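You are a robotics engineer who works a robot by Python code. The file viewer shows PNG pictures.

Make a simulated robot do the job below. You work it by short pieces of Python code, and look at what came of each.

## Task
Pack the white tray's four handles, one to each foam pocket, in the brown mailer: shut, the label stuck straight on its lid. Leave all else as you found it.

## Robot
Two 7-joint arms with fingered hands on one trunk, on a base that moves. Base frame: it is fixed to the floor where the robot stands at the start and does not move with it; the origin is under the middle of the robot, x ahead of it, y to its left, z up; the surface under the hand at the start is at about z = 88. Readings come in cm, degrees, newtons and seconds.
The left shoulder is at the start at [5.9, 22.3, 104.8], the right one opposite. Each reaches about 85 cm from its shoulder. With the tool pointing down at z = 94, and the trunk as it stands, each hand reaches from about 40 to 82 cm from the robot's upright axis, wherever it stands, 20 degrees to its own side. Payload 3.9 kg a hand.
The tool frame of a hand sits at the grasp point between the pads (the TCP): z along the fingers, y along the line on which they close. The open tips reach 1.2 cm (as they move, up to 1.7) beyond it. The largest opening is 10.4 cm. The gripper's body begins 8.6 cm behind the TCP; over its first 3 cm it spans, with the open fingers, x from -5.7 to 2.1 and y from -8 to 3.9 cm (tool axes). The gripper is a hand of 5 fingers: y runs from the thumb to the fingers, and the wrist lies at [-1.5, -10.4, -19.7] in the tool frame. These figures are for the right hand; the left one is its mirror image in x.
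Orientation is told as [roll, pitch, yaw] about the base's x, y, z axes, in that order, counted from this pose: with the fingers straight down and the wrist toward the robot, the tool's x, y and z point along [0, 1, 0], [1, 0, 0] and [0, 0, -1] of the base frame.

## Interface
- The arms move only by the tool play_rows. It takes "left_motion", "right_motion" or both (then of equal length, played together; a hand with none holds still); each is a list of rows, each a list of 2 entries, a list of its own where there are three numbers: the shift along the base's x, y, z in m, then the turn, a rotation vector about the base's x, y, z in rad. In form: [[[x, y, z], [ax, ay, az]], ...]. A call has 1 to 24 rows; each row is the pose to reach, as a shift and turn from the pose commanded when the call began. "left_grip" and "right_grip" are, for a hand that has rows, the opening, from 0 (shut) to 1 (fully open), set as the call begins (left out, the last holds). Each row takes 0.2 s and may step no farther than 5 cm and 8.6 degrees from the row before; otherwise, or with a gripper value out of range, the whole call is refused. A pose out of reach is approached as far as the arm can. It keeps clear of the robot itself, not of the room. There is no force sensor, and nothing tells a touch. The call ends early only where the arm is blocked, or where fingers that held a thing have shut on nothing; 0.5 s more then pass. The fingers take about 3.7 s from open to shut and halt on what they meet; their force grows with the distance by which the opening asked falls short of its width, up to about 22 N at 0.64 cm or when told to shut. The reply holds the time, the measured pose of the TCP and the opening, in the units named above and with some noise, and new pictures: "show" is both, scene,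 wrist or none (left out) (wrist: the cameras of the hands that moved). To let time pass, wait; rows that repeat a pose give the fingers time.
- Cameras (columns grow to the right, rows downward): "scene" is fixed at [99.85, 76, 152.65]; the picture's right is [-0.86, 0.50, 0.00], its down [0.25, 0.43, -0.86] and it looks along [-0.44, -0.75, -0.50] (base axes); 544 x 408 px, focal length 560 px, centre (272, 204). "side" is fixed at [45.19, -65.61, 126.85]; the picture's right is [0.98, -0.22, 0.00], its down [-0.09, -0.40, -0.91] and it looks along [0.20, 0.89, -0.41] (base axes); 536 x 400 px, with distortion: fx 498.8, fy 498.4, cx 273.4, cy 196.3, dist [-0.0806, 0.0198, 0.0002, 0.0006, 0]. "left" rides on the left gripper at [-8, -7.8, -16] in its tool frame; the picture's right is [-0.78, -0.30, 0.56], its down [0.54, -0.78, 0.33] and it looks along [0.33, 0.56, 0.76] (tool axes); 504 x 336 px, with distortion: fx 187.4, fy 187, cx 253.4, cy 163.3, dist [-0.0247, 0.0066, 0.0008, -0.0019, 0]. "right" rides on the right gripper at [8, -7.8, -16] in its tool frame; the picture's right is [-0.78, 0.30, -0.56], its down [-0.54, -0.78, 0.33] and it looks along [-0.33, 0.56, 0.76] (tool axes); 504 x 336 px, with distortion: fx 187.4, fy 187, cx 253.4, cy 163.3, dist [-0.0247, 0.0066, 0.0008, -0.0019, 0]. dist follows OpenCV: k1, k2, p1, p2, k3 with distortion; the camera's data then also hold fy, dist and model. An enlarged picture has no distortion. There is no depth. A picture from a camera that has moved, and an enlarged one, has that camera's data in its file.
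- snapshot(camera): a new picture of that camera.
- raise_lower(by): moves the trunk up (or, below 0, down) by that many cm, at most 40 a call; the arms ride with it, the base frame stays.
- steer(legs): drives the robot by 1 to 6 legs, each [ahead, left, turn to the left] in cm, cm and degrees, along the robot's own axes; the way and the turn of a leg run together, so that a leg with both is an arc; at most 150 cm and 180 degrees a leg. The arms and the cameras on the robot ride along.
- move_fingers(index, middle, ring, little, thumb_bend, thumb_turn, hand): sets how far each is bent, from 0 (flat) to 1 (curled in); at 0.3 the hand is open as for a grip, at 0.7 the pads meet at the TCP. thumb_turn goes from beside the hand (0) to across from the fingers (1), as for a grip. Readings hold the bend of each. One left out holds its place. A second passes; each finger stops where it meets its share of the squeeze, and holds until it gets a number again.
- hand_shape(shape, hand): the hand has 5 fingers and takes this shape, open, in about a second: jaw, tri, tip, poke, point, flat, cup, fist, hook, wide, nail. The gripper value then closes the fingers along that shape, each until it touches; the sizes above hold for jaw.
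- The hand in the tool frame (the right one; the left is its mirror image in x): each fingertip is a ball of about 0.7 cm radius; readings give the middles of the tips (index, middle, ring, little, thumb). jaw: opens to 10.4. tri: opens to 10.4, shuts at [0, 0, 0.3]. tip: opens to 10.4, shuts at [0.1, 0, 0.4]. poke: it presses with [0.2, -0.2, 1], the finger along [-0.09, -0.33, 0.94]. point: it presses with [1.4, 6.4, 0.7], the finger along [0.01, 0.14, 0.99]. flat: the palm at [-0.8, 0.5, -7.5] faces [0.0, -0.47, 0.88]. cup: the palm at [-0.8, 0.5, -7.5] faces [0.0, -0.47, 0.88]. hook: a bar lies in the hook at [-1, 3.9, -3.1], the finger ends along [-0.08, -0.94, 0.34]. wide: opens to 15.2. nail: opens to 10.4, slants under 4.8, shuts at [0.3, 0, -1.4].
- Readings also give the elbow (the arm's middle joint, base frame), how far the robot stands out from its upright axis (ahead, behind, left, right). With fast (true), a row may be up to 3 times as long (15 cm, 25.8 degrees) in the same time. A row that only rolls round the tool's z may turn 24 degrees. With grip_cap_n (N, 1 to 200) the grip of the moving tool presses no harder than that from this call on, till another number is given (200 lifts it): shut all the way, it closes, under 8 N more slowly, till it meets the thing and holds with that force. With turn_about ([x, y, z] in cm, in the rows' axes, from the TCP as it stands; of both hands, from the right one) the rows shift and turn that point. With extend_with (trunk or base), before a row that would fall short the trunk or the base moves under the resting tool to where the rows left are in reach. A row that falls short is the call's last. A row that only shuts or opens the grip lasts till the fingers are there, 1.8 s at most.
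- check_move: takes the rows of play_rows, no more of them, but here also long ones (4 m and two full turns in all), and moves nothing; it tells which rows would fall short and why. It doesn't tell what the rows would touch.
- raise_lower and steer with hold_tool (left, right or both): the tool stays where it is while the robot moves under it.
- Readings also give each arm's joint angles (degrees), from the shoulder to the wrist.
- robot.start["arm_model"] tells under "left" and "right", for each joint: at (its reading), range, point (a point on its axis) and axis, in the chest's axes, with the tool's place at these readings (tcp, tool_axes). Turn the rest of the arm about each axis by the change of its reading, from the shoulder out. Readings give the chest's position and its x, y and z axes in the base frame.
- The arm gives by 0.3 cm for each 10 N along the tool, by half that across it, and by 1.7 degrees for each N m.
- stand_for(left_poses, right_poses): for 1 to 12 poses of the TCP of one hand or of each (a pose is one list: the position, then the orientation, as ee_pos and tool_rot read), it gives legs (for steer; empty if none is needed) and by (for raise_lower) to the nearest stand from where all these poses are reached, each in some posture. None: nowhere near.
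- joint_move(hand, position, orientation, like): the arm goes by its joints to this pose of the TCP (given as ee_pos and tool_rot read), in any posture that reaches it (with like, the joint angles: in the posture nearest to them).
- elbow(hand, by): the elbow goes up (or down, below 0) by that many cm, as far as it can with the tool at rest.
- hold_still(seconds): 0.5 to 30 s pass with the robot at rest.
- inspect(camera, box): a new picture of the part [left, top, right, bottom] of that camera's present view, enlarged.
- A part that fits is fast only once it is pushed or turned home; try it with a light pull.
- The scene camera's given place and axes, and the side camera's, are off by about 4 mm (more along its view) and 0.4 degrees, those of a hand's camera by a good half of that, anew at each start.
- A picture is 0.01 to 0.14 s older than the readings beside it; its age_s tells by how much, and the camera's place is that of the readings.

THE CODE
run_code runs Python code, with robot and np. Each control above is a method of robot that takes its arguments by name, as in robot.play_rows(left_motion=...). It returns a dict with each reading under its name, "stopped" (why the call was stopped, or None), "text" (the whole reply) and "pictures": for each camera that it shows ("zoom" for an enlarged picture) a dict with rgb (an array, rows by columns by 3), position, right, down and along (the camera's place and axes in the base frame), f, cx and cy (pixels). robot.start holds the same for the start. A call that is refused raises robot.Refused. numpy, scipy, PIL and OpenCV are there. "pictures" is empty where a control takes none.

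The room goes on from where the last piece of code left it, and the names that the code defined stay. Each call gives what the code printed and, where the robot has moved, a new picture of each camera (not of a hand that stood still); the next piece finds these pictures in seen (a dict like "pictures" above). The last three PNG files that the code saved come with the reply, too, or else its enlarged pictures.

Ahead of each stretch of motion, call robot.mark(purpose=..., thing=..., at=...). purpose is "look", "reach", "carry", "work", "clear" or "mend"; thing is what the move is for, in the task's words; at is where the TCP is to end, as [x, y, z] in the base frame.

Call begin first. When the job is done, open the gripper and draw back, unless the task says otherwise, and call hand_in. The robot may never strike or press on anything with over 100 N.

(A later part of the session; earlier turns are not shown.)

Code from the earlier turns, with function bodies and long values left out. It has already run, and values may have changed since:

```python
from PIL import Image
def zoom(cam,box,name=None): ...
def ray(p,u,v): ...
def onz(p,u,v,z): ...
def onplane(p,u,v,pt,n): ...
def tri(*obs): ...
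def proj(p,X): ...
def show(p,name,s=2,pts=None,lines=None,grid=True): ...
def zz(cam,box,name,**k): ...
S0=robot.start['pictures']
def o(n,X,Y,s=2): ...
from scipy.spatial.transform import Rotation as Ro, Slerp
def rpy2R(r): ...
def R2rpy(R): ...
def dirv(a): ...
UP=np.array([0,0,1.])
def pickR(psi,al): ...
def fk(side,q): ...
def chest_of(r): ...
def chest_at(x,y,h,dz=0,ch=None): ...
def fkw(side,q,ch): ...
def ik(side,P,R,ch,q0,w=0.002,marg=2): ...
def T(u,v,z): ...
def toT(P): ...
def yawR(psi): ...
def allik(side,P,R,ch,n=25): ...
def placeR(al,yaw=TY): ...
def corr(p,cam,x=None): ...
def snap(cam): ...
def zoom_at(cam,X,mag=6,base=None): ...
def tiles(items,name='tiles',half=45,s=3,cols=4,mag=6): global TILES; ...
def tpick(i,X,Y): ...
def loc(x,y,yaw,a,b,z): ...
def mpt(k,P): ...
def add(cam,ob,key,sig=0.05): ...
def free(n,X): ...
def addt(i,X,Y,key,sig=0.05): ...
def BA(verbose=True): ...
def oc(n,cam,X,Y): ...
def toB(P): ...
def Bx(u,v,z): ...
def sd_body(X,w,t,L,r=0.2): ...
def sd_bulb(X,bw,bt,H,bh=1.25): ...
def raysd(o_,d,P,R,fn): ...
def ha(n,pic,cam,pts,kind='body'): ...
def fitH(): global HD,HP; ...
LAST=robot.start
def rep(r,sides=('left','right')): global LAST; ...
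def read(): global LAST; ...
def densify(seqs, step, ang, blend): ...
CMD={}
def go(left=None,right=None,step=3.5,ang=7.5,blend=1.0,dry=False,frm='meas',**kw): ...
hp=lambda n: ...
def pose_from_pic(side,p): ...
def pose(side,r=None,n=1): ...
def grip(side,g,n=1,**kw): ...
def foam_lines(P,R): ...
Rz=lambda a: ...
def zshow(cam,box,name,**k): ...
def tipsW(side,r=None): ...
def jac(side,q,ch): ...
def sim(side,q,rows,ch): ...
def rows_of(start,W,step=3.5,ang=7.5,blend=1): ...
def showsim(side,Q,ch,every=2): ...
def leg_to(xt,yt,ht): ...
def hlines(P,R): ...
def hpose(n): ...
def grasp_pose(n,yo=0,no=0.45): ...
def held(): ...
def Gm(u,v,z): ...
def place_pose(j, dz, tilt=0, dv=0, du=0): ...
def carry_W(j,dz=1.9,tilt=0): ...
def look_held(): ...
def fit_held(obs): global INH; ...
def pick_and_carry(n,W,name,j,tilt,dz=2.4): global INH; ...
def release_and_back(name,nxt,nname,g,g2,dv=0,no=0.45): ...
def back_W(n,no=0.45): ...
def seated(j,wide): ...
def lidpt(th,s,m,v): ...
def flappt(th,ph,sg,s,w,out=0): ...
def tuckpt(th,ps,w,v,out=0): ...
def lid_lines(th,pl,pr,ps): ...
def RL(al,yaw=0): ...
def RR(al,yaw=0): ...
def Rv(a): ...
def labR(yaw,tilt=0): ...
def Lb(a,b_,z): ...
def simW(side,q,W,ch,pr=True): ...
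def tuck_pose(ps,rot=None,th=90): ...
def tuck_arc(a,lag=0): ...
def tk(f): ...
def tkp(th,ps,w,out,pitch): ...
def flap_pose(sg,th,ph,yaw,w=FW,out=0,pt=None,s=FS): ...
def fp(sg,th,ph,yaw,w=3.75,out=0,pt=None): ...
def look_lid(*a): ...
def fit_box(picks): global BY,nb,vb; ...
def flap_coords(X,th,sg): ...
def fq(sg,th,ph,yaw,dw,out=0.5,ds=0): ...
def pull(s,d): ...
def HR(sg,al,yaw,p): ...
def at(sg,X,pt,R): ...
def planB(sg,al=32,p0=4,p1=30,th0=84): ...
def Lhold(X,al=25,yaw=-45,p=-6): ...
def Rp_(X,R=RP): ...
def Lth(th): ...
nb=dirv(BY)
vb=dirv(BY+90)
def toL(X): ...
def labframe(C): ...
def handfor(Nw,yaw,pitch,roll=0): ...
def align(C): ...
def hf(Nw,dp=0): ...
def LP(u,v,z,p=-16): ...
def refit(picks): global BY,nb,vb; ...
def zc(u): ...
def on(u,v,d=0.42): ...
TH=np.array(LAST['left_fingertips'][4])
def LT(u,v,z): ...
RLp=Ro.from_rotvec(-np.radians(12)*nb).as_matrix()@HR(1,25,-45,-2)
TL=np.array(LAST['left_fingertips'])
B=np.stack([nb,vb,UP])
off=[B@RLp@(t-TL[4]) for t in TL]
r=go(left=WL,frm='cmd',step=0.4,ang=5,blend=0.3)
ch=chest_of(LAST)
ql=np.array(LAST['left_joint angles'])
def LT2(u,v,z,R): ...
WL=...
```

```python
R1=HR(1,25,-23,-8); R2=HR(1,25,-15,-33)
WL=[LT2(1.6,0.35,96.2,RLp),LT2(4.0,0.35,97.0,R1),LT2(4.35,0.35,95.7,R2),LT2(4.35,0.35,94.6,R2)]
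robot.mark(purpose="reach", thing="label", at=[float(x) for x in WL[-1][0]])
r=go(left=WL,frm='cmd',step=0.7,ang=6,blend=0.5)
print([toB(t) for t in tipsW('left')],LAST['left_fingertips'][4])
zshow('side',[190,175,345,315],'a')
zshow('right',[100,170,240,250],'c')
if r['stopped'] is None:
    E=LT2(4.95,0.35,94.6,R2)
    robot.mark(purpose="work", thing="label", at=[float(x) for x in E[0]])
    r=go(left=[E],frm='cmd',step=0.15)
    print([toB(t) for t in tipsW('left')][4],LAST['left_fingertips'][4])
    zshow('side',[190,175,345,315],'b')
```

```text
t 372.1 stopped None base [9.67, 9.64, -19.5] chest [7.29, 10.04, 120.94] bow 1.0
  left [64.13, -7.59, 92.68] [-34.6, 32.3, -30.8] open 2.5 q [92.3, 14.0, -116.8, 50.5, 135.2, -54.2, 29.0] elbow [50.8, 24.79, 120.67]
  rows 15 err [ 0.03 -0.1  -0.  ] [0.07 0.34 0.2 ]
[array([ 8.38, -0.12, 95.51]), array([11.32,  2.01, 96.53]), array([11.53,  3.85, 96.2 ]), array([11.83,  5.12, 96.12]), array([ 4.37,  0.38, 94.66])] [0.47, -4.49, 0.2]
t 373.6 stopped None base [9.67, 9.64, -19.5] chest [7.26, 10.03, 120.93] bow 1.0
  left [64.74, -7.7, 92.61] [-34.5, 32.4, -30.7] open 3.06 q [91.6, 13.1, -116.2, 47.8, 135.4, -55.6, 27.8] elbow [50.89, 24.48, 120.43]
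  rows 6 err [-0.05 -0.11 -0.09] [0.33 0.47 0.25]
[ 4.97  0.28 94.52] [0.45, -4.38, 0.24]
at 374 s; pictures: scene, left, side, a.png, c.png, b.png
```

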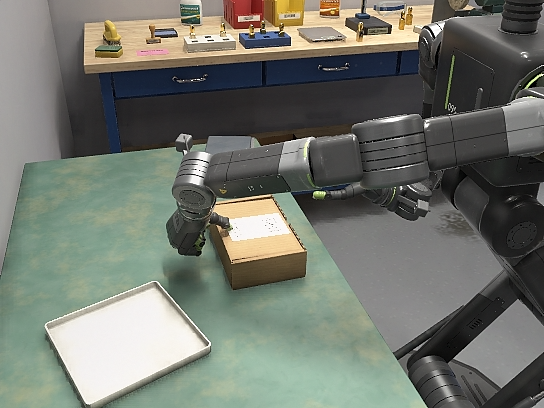

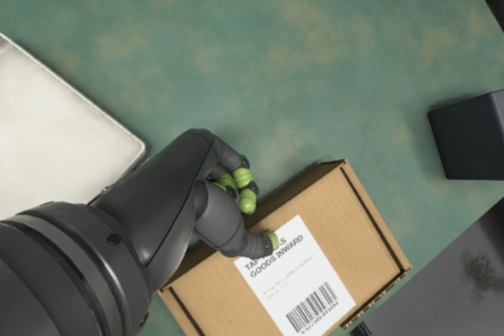

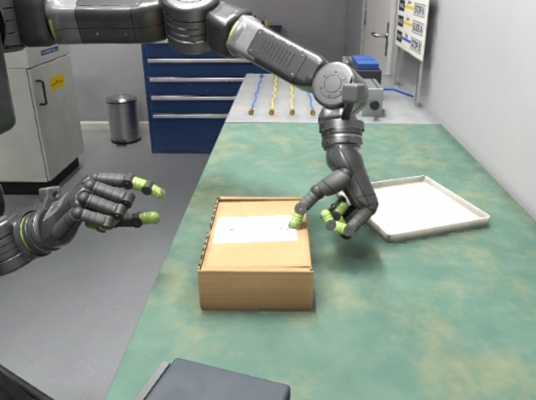

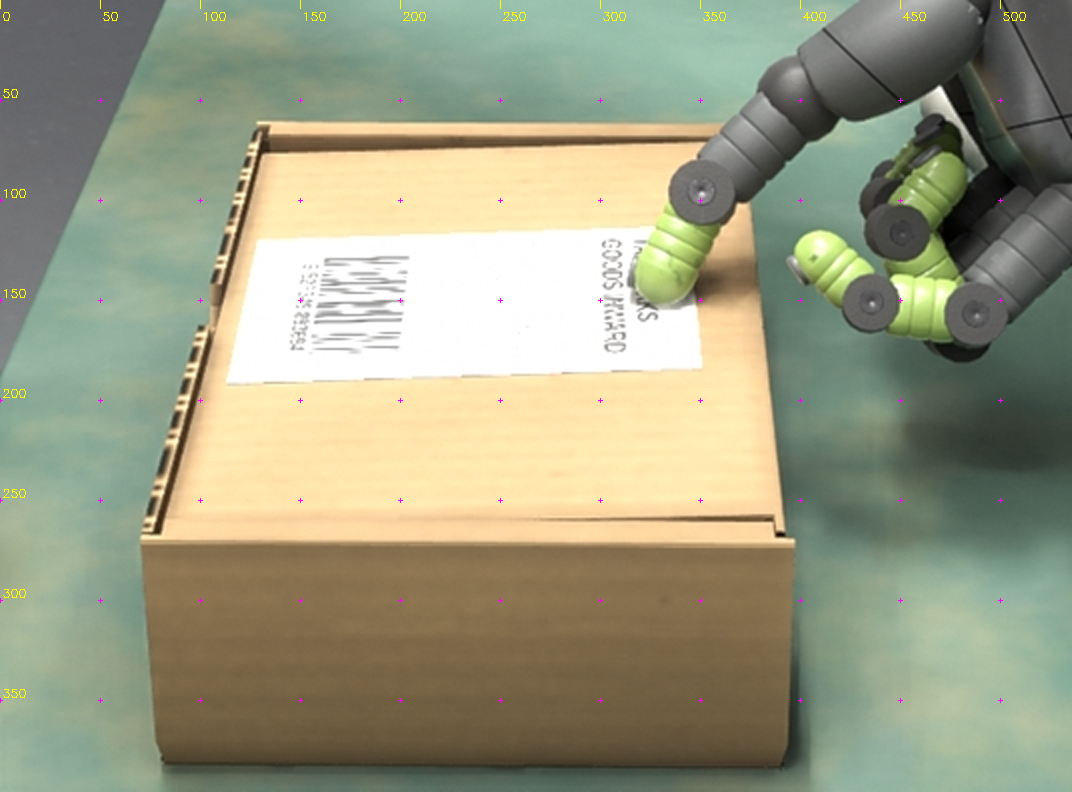

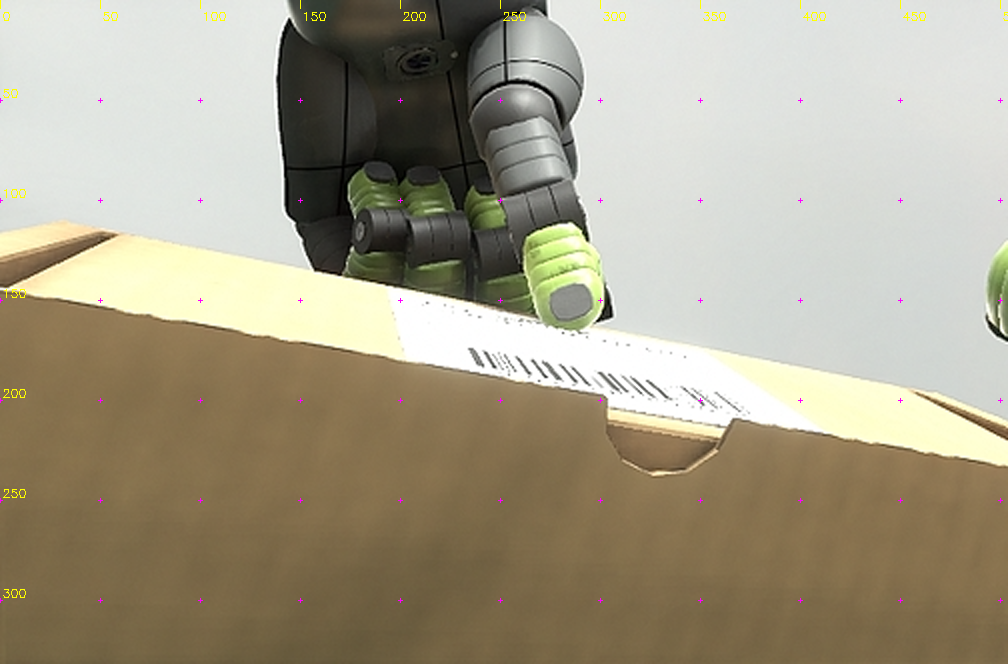

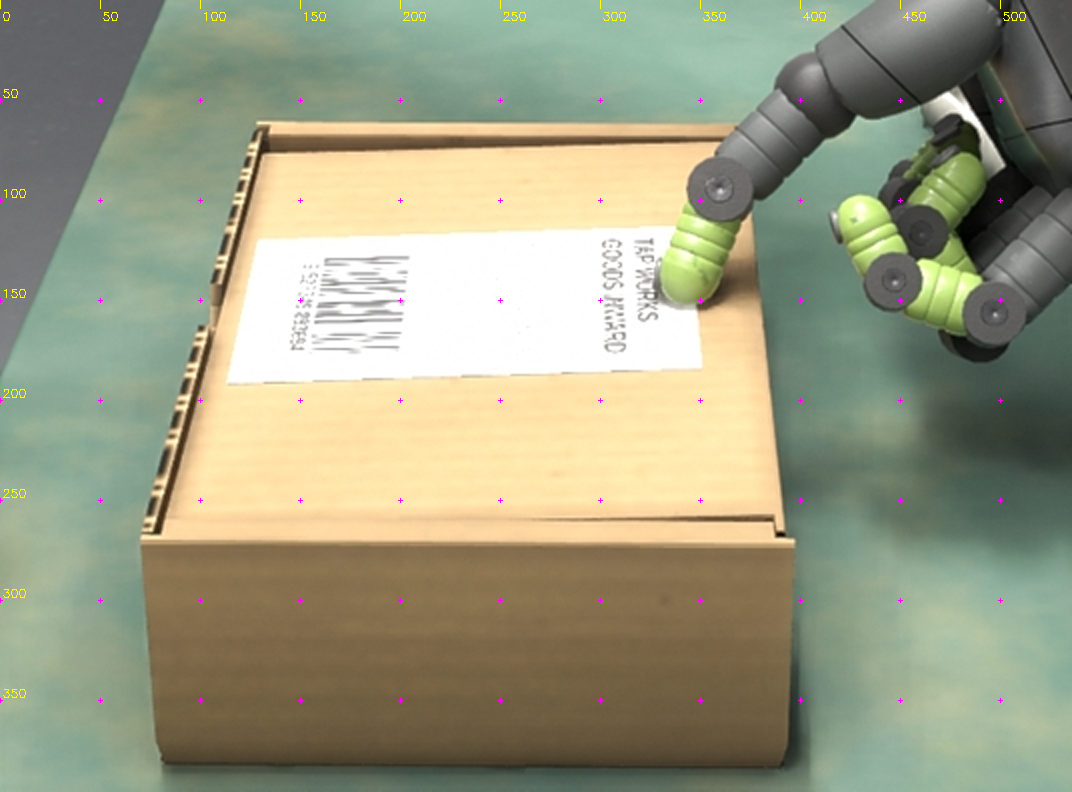

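```python
WL=[LT2(4.4,0.35,94.95,R2),LT2(3.7,0.35,94.85,R2),LT2(3.7,0.35,94.33,R2),LT2(4.4,0.35,94.33,R2)]
robot.mark(purpose="work", thing="label", at=[float(x) for x in WL[-1][0]])
r=go(left=WL,frm='cmd',step=0.22,blend=0.1)
print([toB(t) for t in tipsW('left')],LAST['left_fingertips'][4])
zshow('side',[190,175,345,315],'a')
zshow('side',[185,175,325,280],'b')
```

```text
t 376.7 stopped None base [9.66, 9.64, -19.5] chest [7.27, 10.13, 121.02] bow 1.0
  left [64.15, -7.55, 92.58] [-34.6, 32.5, -30.7] open 2.96 q [91.7, 14.1, -115.9, 50.1, 134.3, -54.7, 29.1] elbow [50.92, 25.06, 120.64]
  rows 13 err [-0.07 -0.15  0.03] [0.27 0.49 0.18]
[array([ 8.74,  0.21, 95.9 ]), array([11.3 ,  1.92, 96.29]), array([11.51,  3.76, 95.96]), array([11.81,  5.04, 95.88]), array([ 4.47,  0.04, 94.63])] [0.14, -4.42, 0.09]
at 377 s; pictures: scene, left, side, a.png, b.png
```

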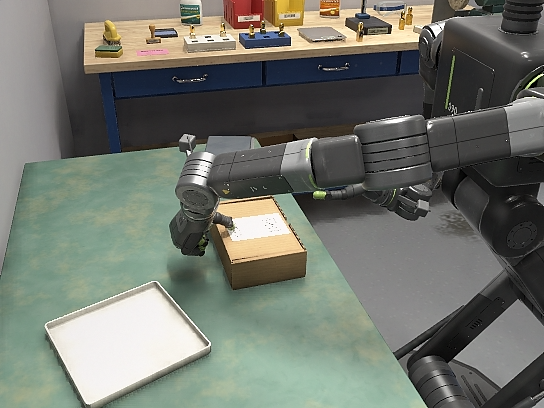

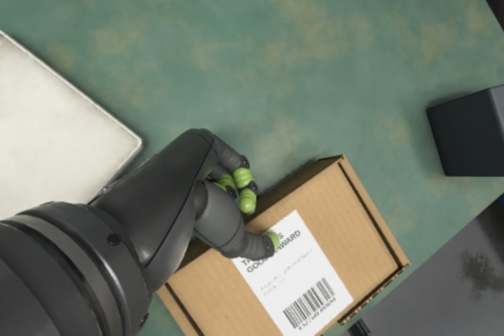

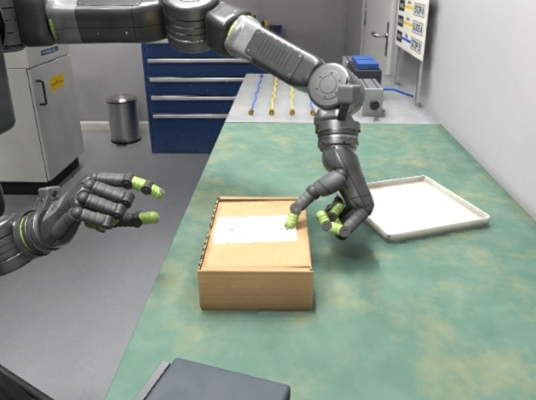

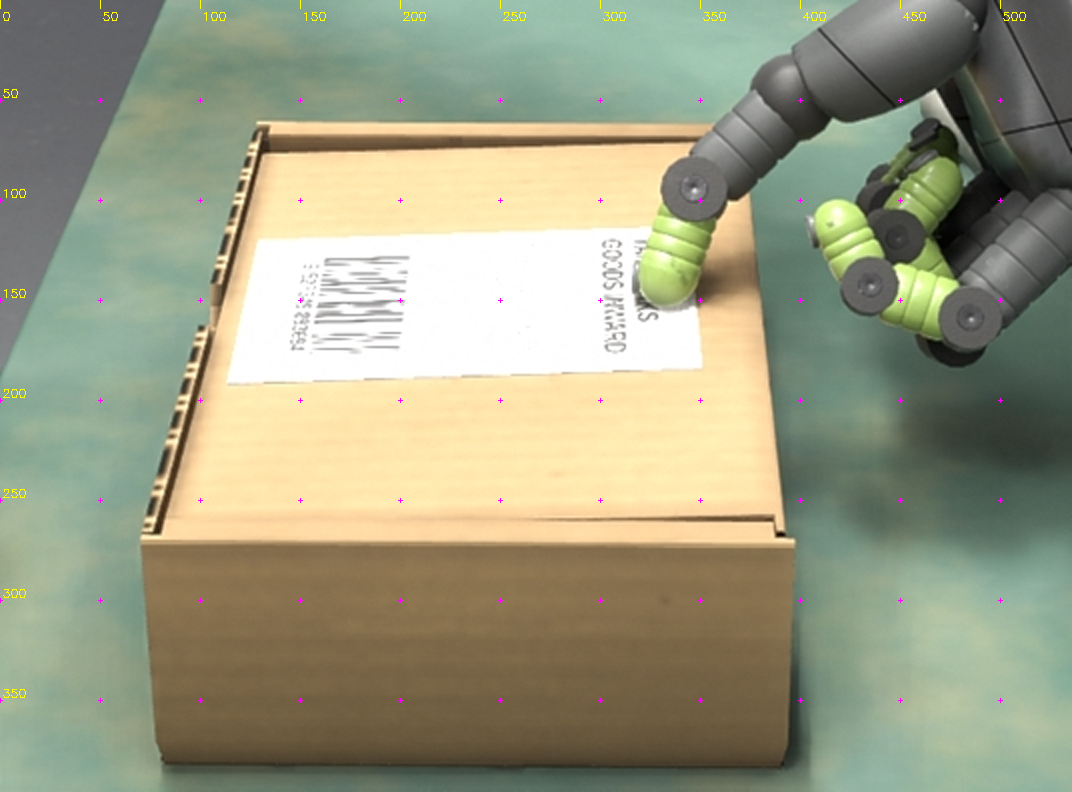

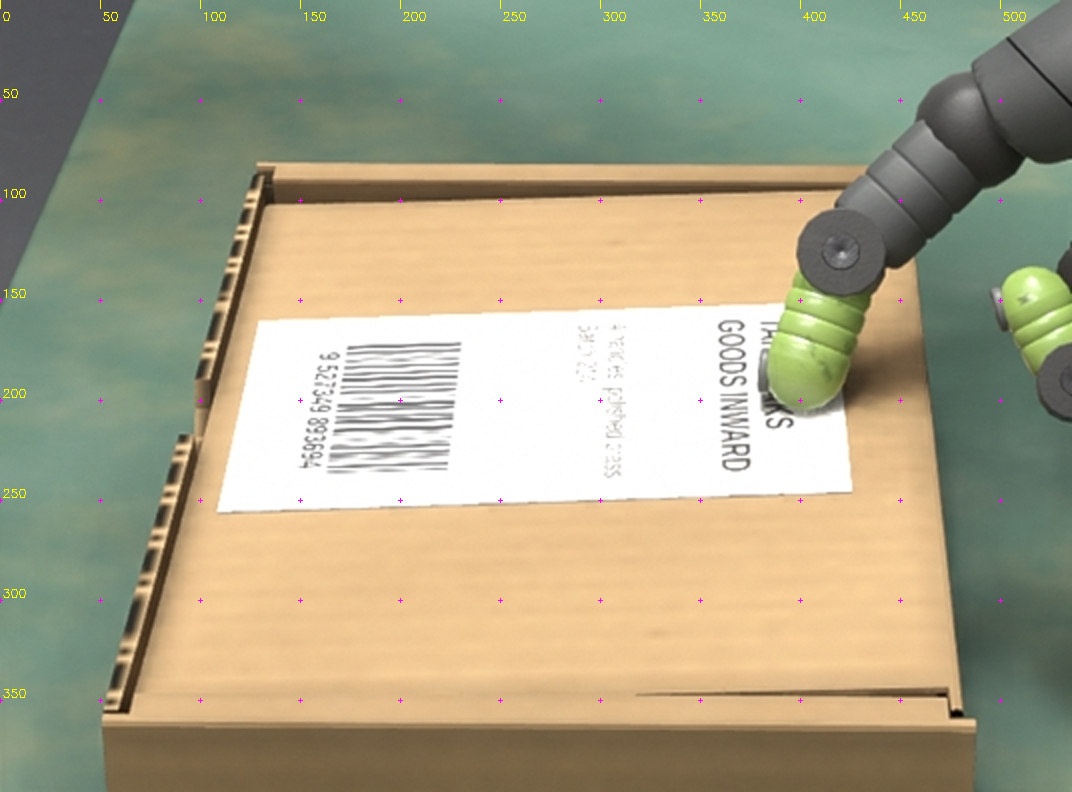

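```python
WL=[LT2(3.8,-1.0,94.15,R2),LT2(3.5,-1.9,93.85,R2)]
robot.mark(purpose="work", thing="label", at=[float(x) for x in WL[-1][0]])
r=go(left=WL,frm='cmd',step=0.35,blend=0.3)
print([toB(t) for t in tipsW('left')],LAST['left_fingertips'][4])
zshow('side',[190,175,345,295],'a')
```

```text
t 379.1 stopped None base [9.67, 9.64, -19.5] chest [7.18, 10.21, 120.9] bow 1.0
  left [62.91, -9.37, 92.31] [-34.7, 32.8, -30.9] open 3.43 q [91.3, 11.9, -115.5, 49.9, 133.4, -54.2, 31.2] elbow [50.7, 23.85, 120.2]
  rows 9 err [0.24 0.21 0.42] [ 0.41  0.83 -0.03]
[array([ 8.09, -1.62, 95.81]), array([10.66,  0.08, 96.18]), array([10.87,  1.92, 95.86]), array([11.18,  3.19, 95.78]), array([ 3.35, -1.12, 94.5 ])] [0.77, -4.92, 0.15]
at 379 s; pictures: scene, left, side, a.png
```

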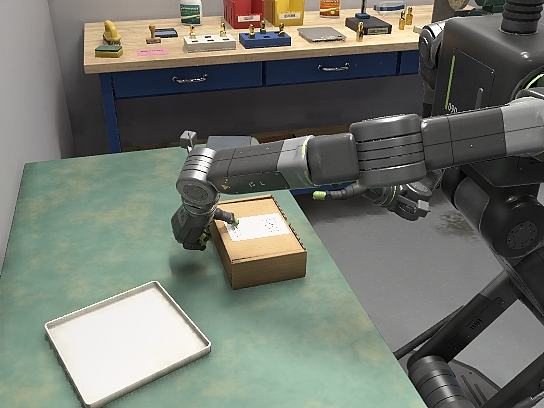

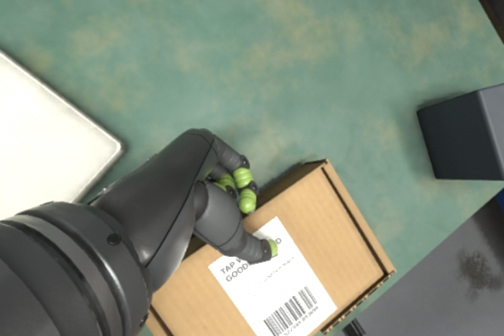

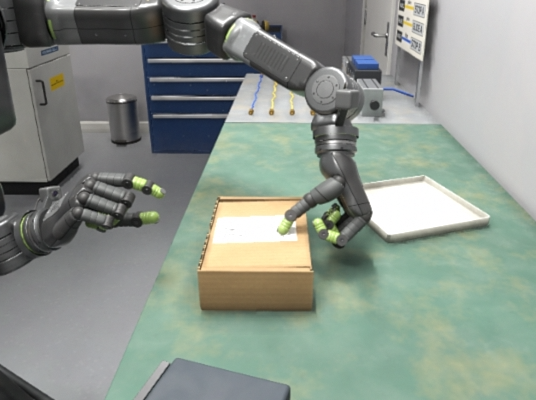

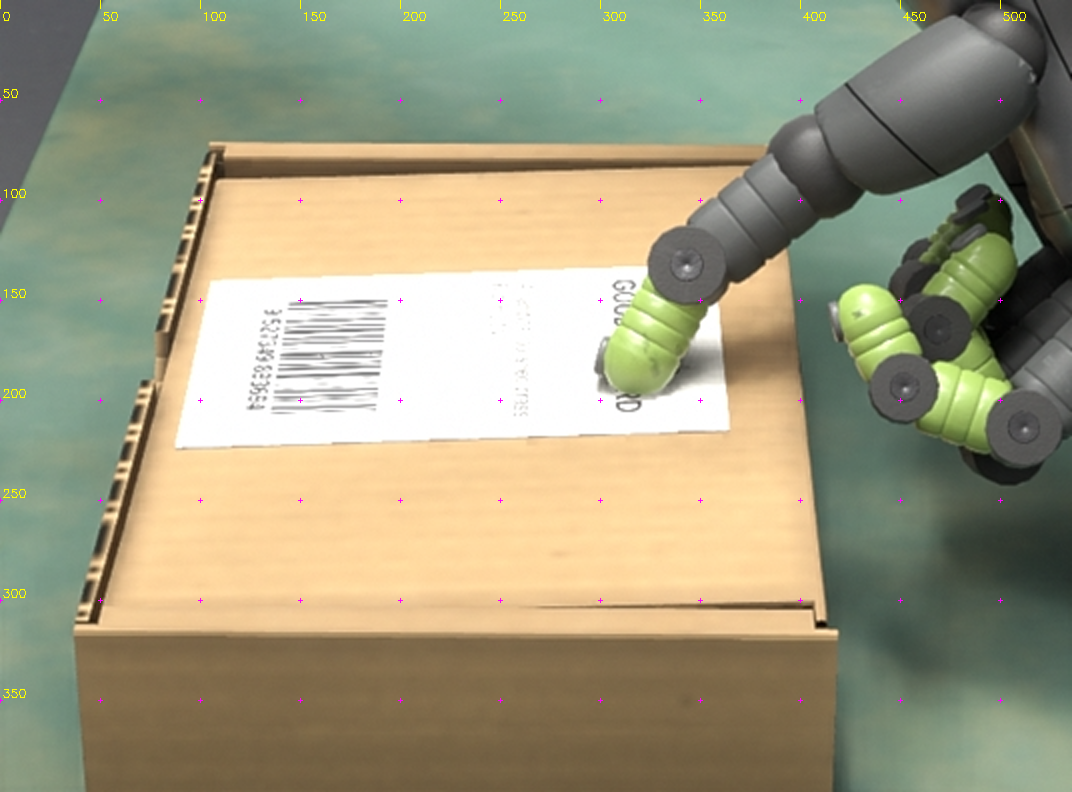

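```python
W1=[LT2(3.5,-2.9,93.9,R2)]
W2=[LT2(3.5,-2.5,95.2,R2),LT2(3.5,-1.5,103,R2)]
R3=HR(1,25,-35,-12)
Pc,Rc=CMD['right']
W3=[LT2(-6,15,108,R3)]; WR=[(Pc-3*nb-7*vb+np.array([0,0,7]),Rc)]
go(left=W1+W2+W3,frm='cmd',dry=True); go(right=WR,frm='cmd',dry=True)
robot.mark(purpose="work", thing="label", at=[float(x) for x in W1[-1][0]])
r=go(left=W1,frm='cmd',step=0.3)
print([toB(t) for t in tipsW('left')][4])
robot.mark(purpose="clear", thing="mailer", at=[float(x) for x in W3[-1][0]])
r=go(left=W2,frm='cmd',step=1.6,blend=0.5)
zshow('side',[185,175,325,315],'a')
print(toT(WR[0][0]),toL(WR[0][0]))
```

```text
10 rows: every row is in reach
left fingertips at the last pose, as now bent (base frame): [[57.2, 9.7, 111.0], [60.1, 10.0, 112.2], [61.3, 11.4, 111.8], [62.1, 12.3, 111.8], [54.0, 12.0, 108.0]]
4 rows: every row is in reach
right fingertips at the last pose, as now bent (base frame): [[38.7, -10.9, 107.9], [31.6, -10.0, 106.0], [30.5, -11.5, 105.4], [29.6, -12.4, 105.2], [37.6, -10.2, 104.2]]
t 380.3 stopped None base [9.66, 9.64, -19.5] chest [7.13, 10.21, 120.9] bow 1.0
  left [62.62, -10.14, 92.12] [-34.6, 32.7, -31.0] open 3.56 q [91.0, 10.6, -115.3, 49.0, 133.1, -54.1, 31.8] elbow [50.42, 23.11, 120.15]
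  rows 5 err [0.02 0.26 0.38] [ 0.32  0.75 -0.01]
[ 2.99 -1.99 94.66]
t 382.1 stopped None base [9.67, 9.64, -19.5] chest [7.27, 10.14, 120.86] bow 1.1
  left [62.92, -9.0, 101.05] [-34.5, 32.2, -30.8] open 3.02 q [99.8, 15.3, -112.1, 56.2, 131.3, -59.5, 37.5] elbow [50.7, 25.77, 125.12]
  rows 7 err [ 0.03 -0.12 -0.04] [0.13 0.15 0.19]
[ 38.83  -0.58 105.05] [-18.01  19.48 105.05]
at 382 s; pictures: scene, left, side, a.png
```

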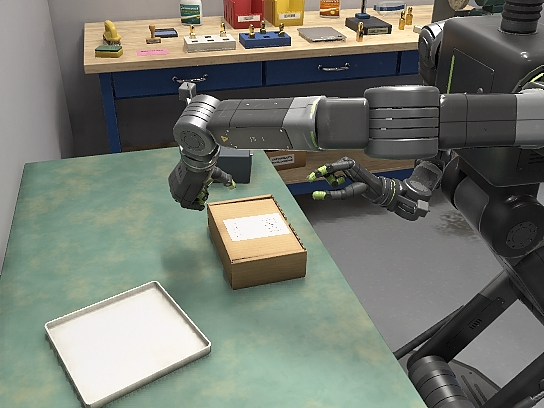

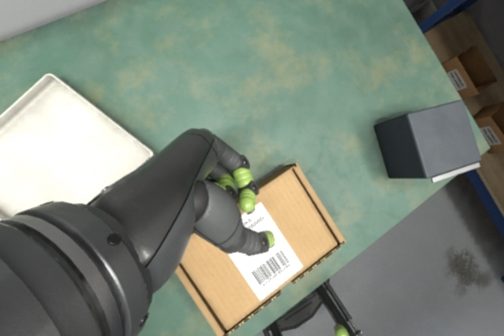

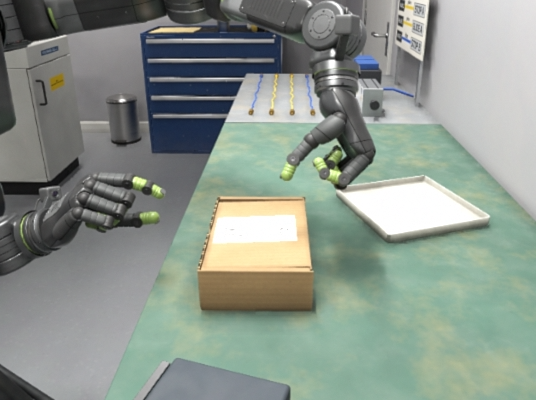

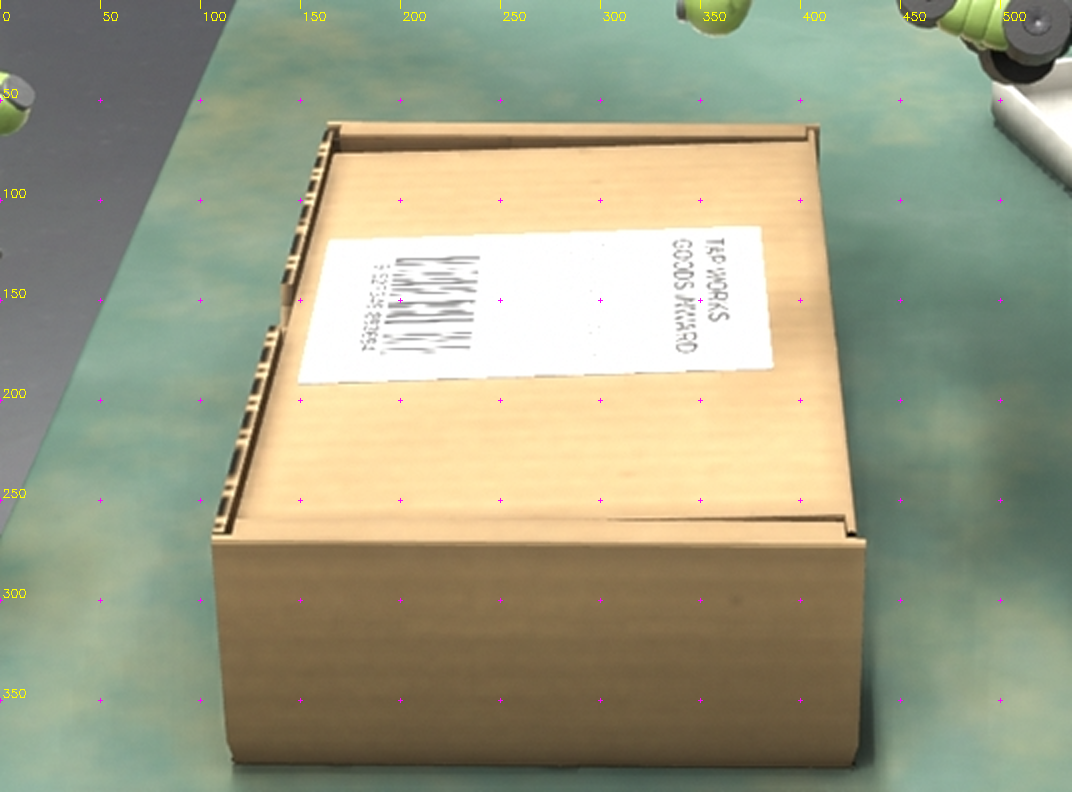

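```python
robot.mark(purpose="clear", thing="mailer", at=[float(x) for x in W3[-1][0]])
r=go(left=W3,right=WR,frm='cmd',step=1.6,ang=4,left_grip=1.0,right_grip=1.0,grip_cap_n=200)
zshow('side',[190,190,325,290],'a')
zshow('scene',[200,190,315,292],'b')
p=snap('scene'); s0=S0['scene']['rgb']; q0=S0['side']['rgb']; q1=snap('side')['rgb']
top=np.hstack([s0,p['rgb']]); bot=np.zeros((400,1088,3),np.uint8); bot[:,:536]=q0; bot[:,544:1080]=q1
Image.fromarray(np.vstack([top,bot])).save('c.png')
```

```text
t 385.3 stopped None base [9.67, 9.64, -19.5] chest [7.35, 10.24, 120.97] bow 1.0
  left [56.79, 7.97, 107.63] [-31.7, 10.1, -48.6] open 9.46 q [111.8, 54.0, -110.1, 100.9, 122.8, -50.7, 19.6] elbow [45.48, 47.71, 127.39]
  right [37.52, -10.48, 104.91] [45.5, -69.4, -58.5] open 9.27 q [-17.7, 23.6, -46.6, 139.3, 79.6, 49.4, -82.1] elbow [-8.19, -20.56, 91.61]
  rows 13 err [ 0.02  0.07 -0.18] [ 0.19 -0.07  0.23]
  rows 13 err [ 0.02 -0.09 -0.01] [-0.1  -0.05  0.03]
at 387 s; pictures: scene, right, left, side, a.png, b.png, c.png
```

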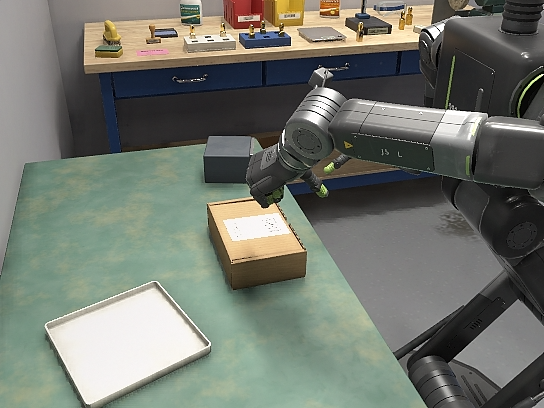

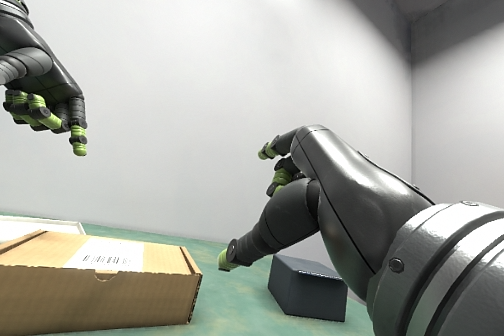

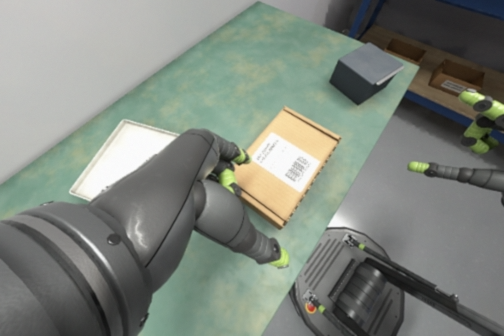

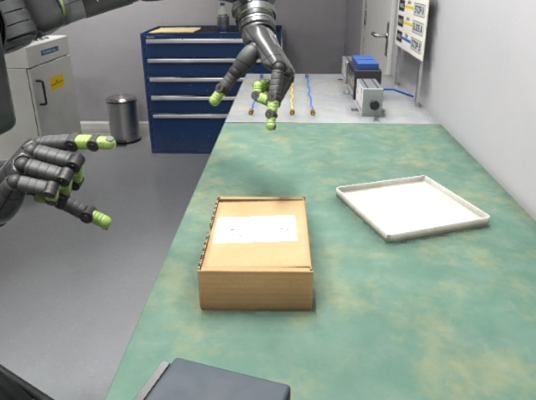

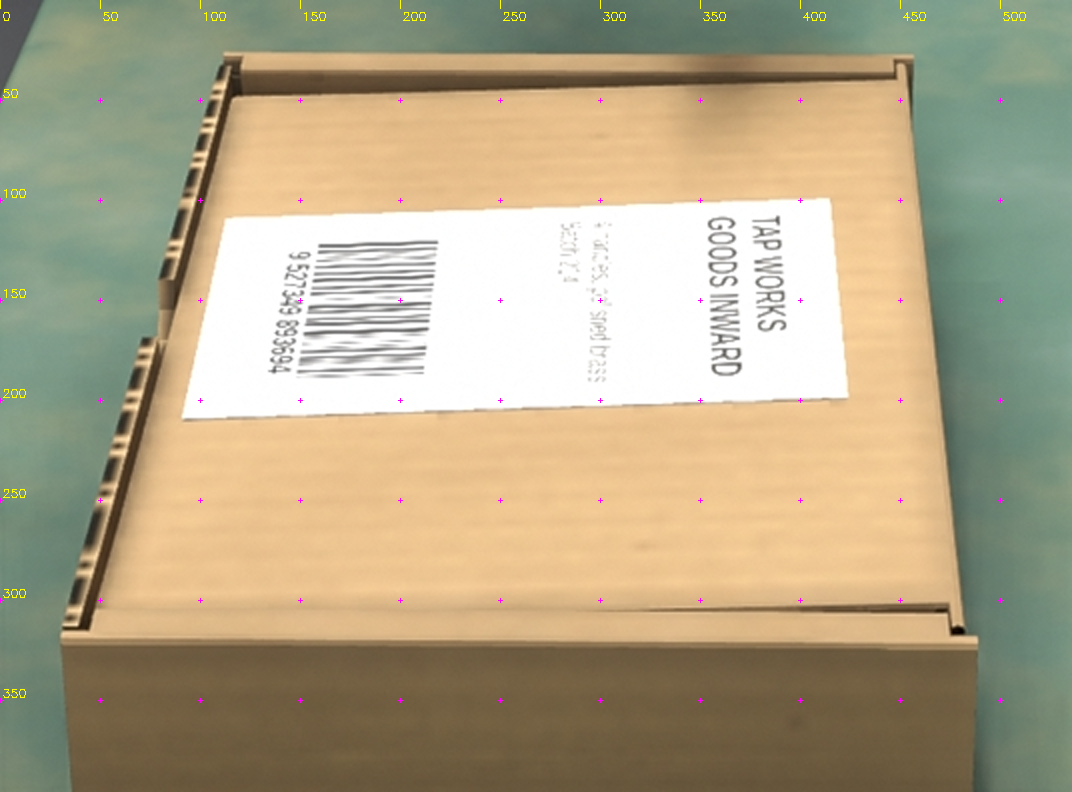

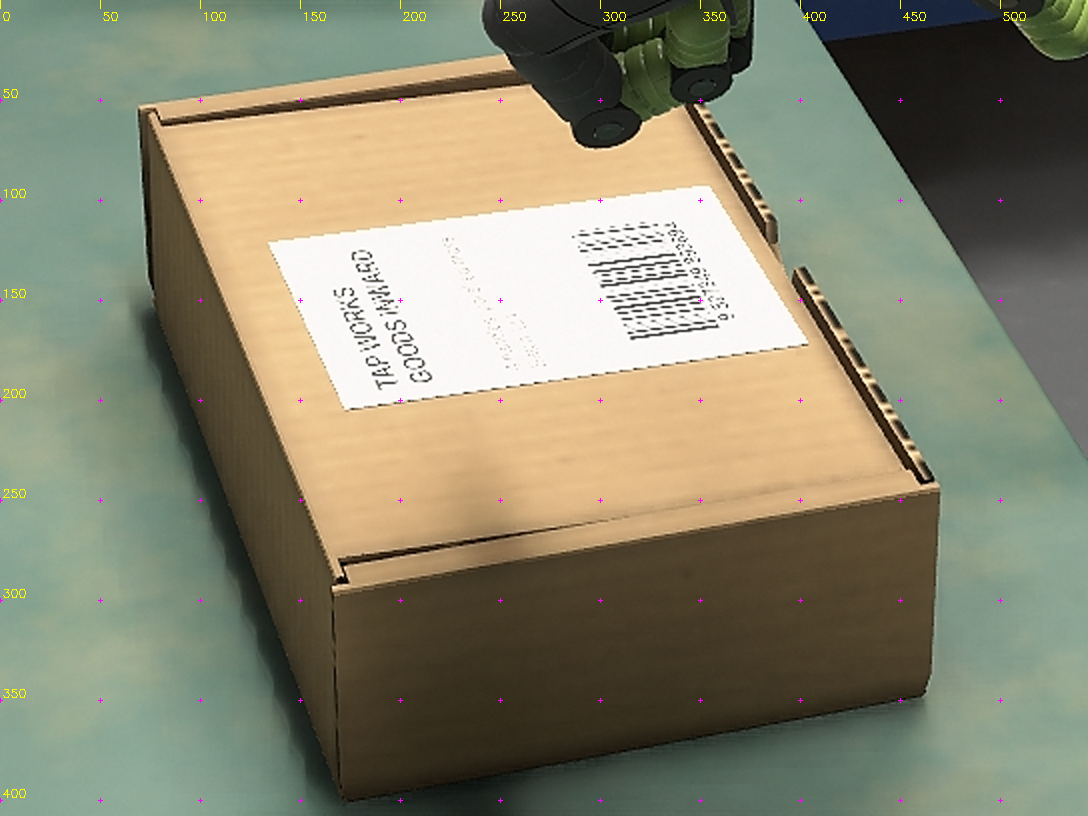

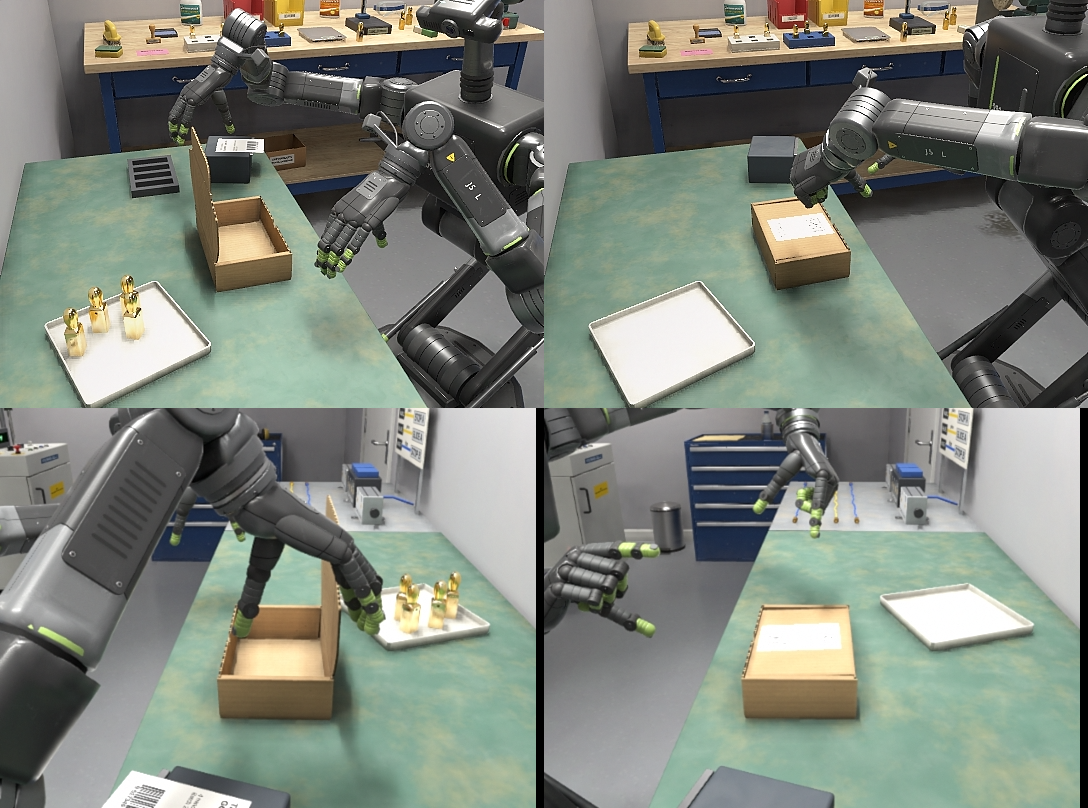

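Request:
hand_in()

```text
Handed in.
```

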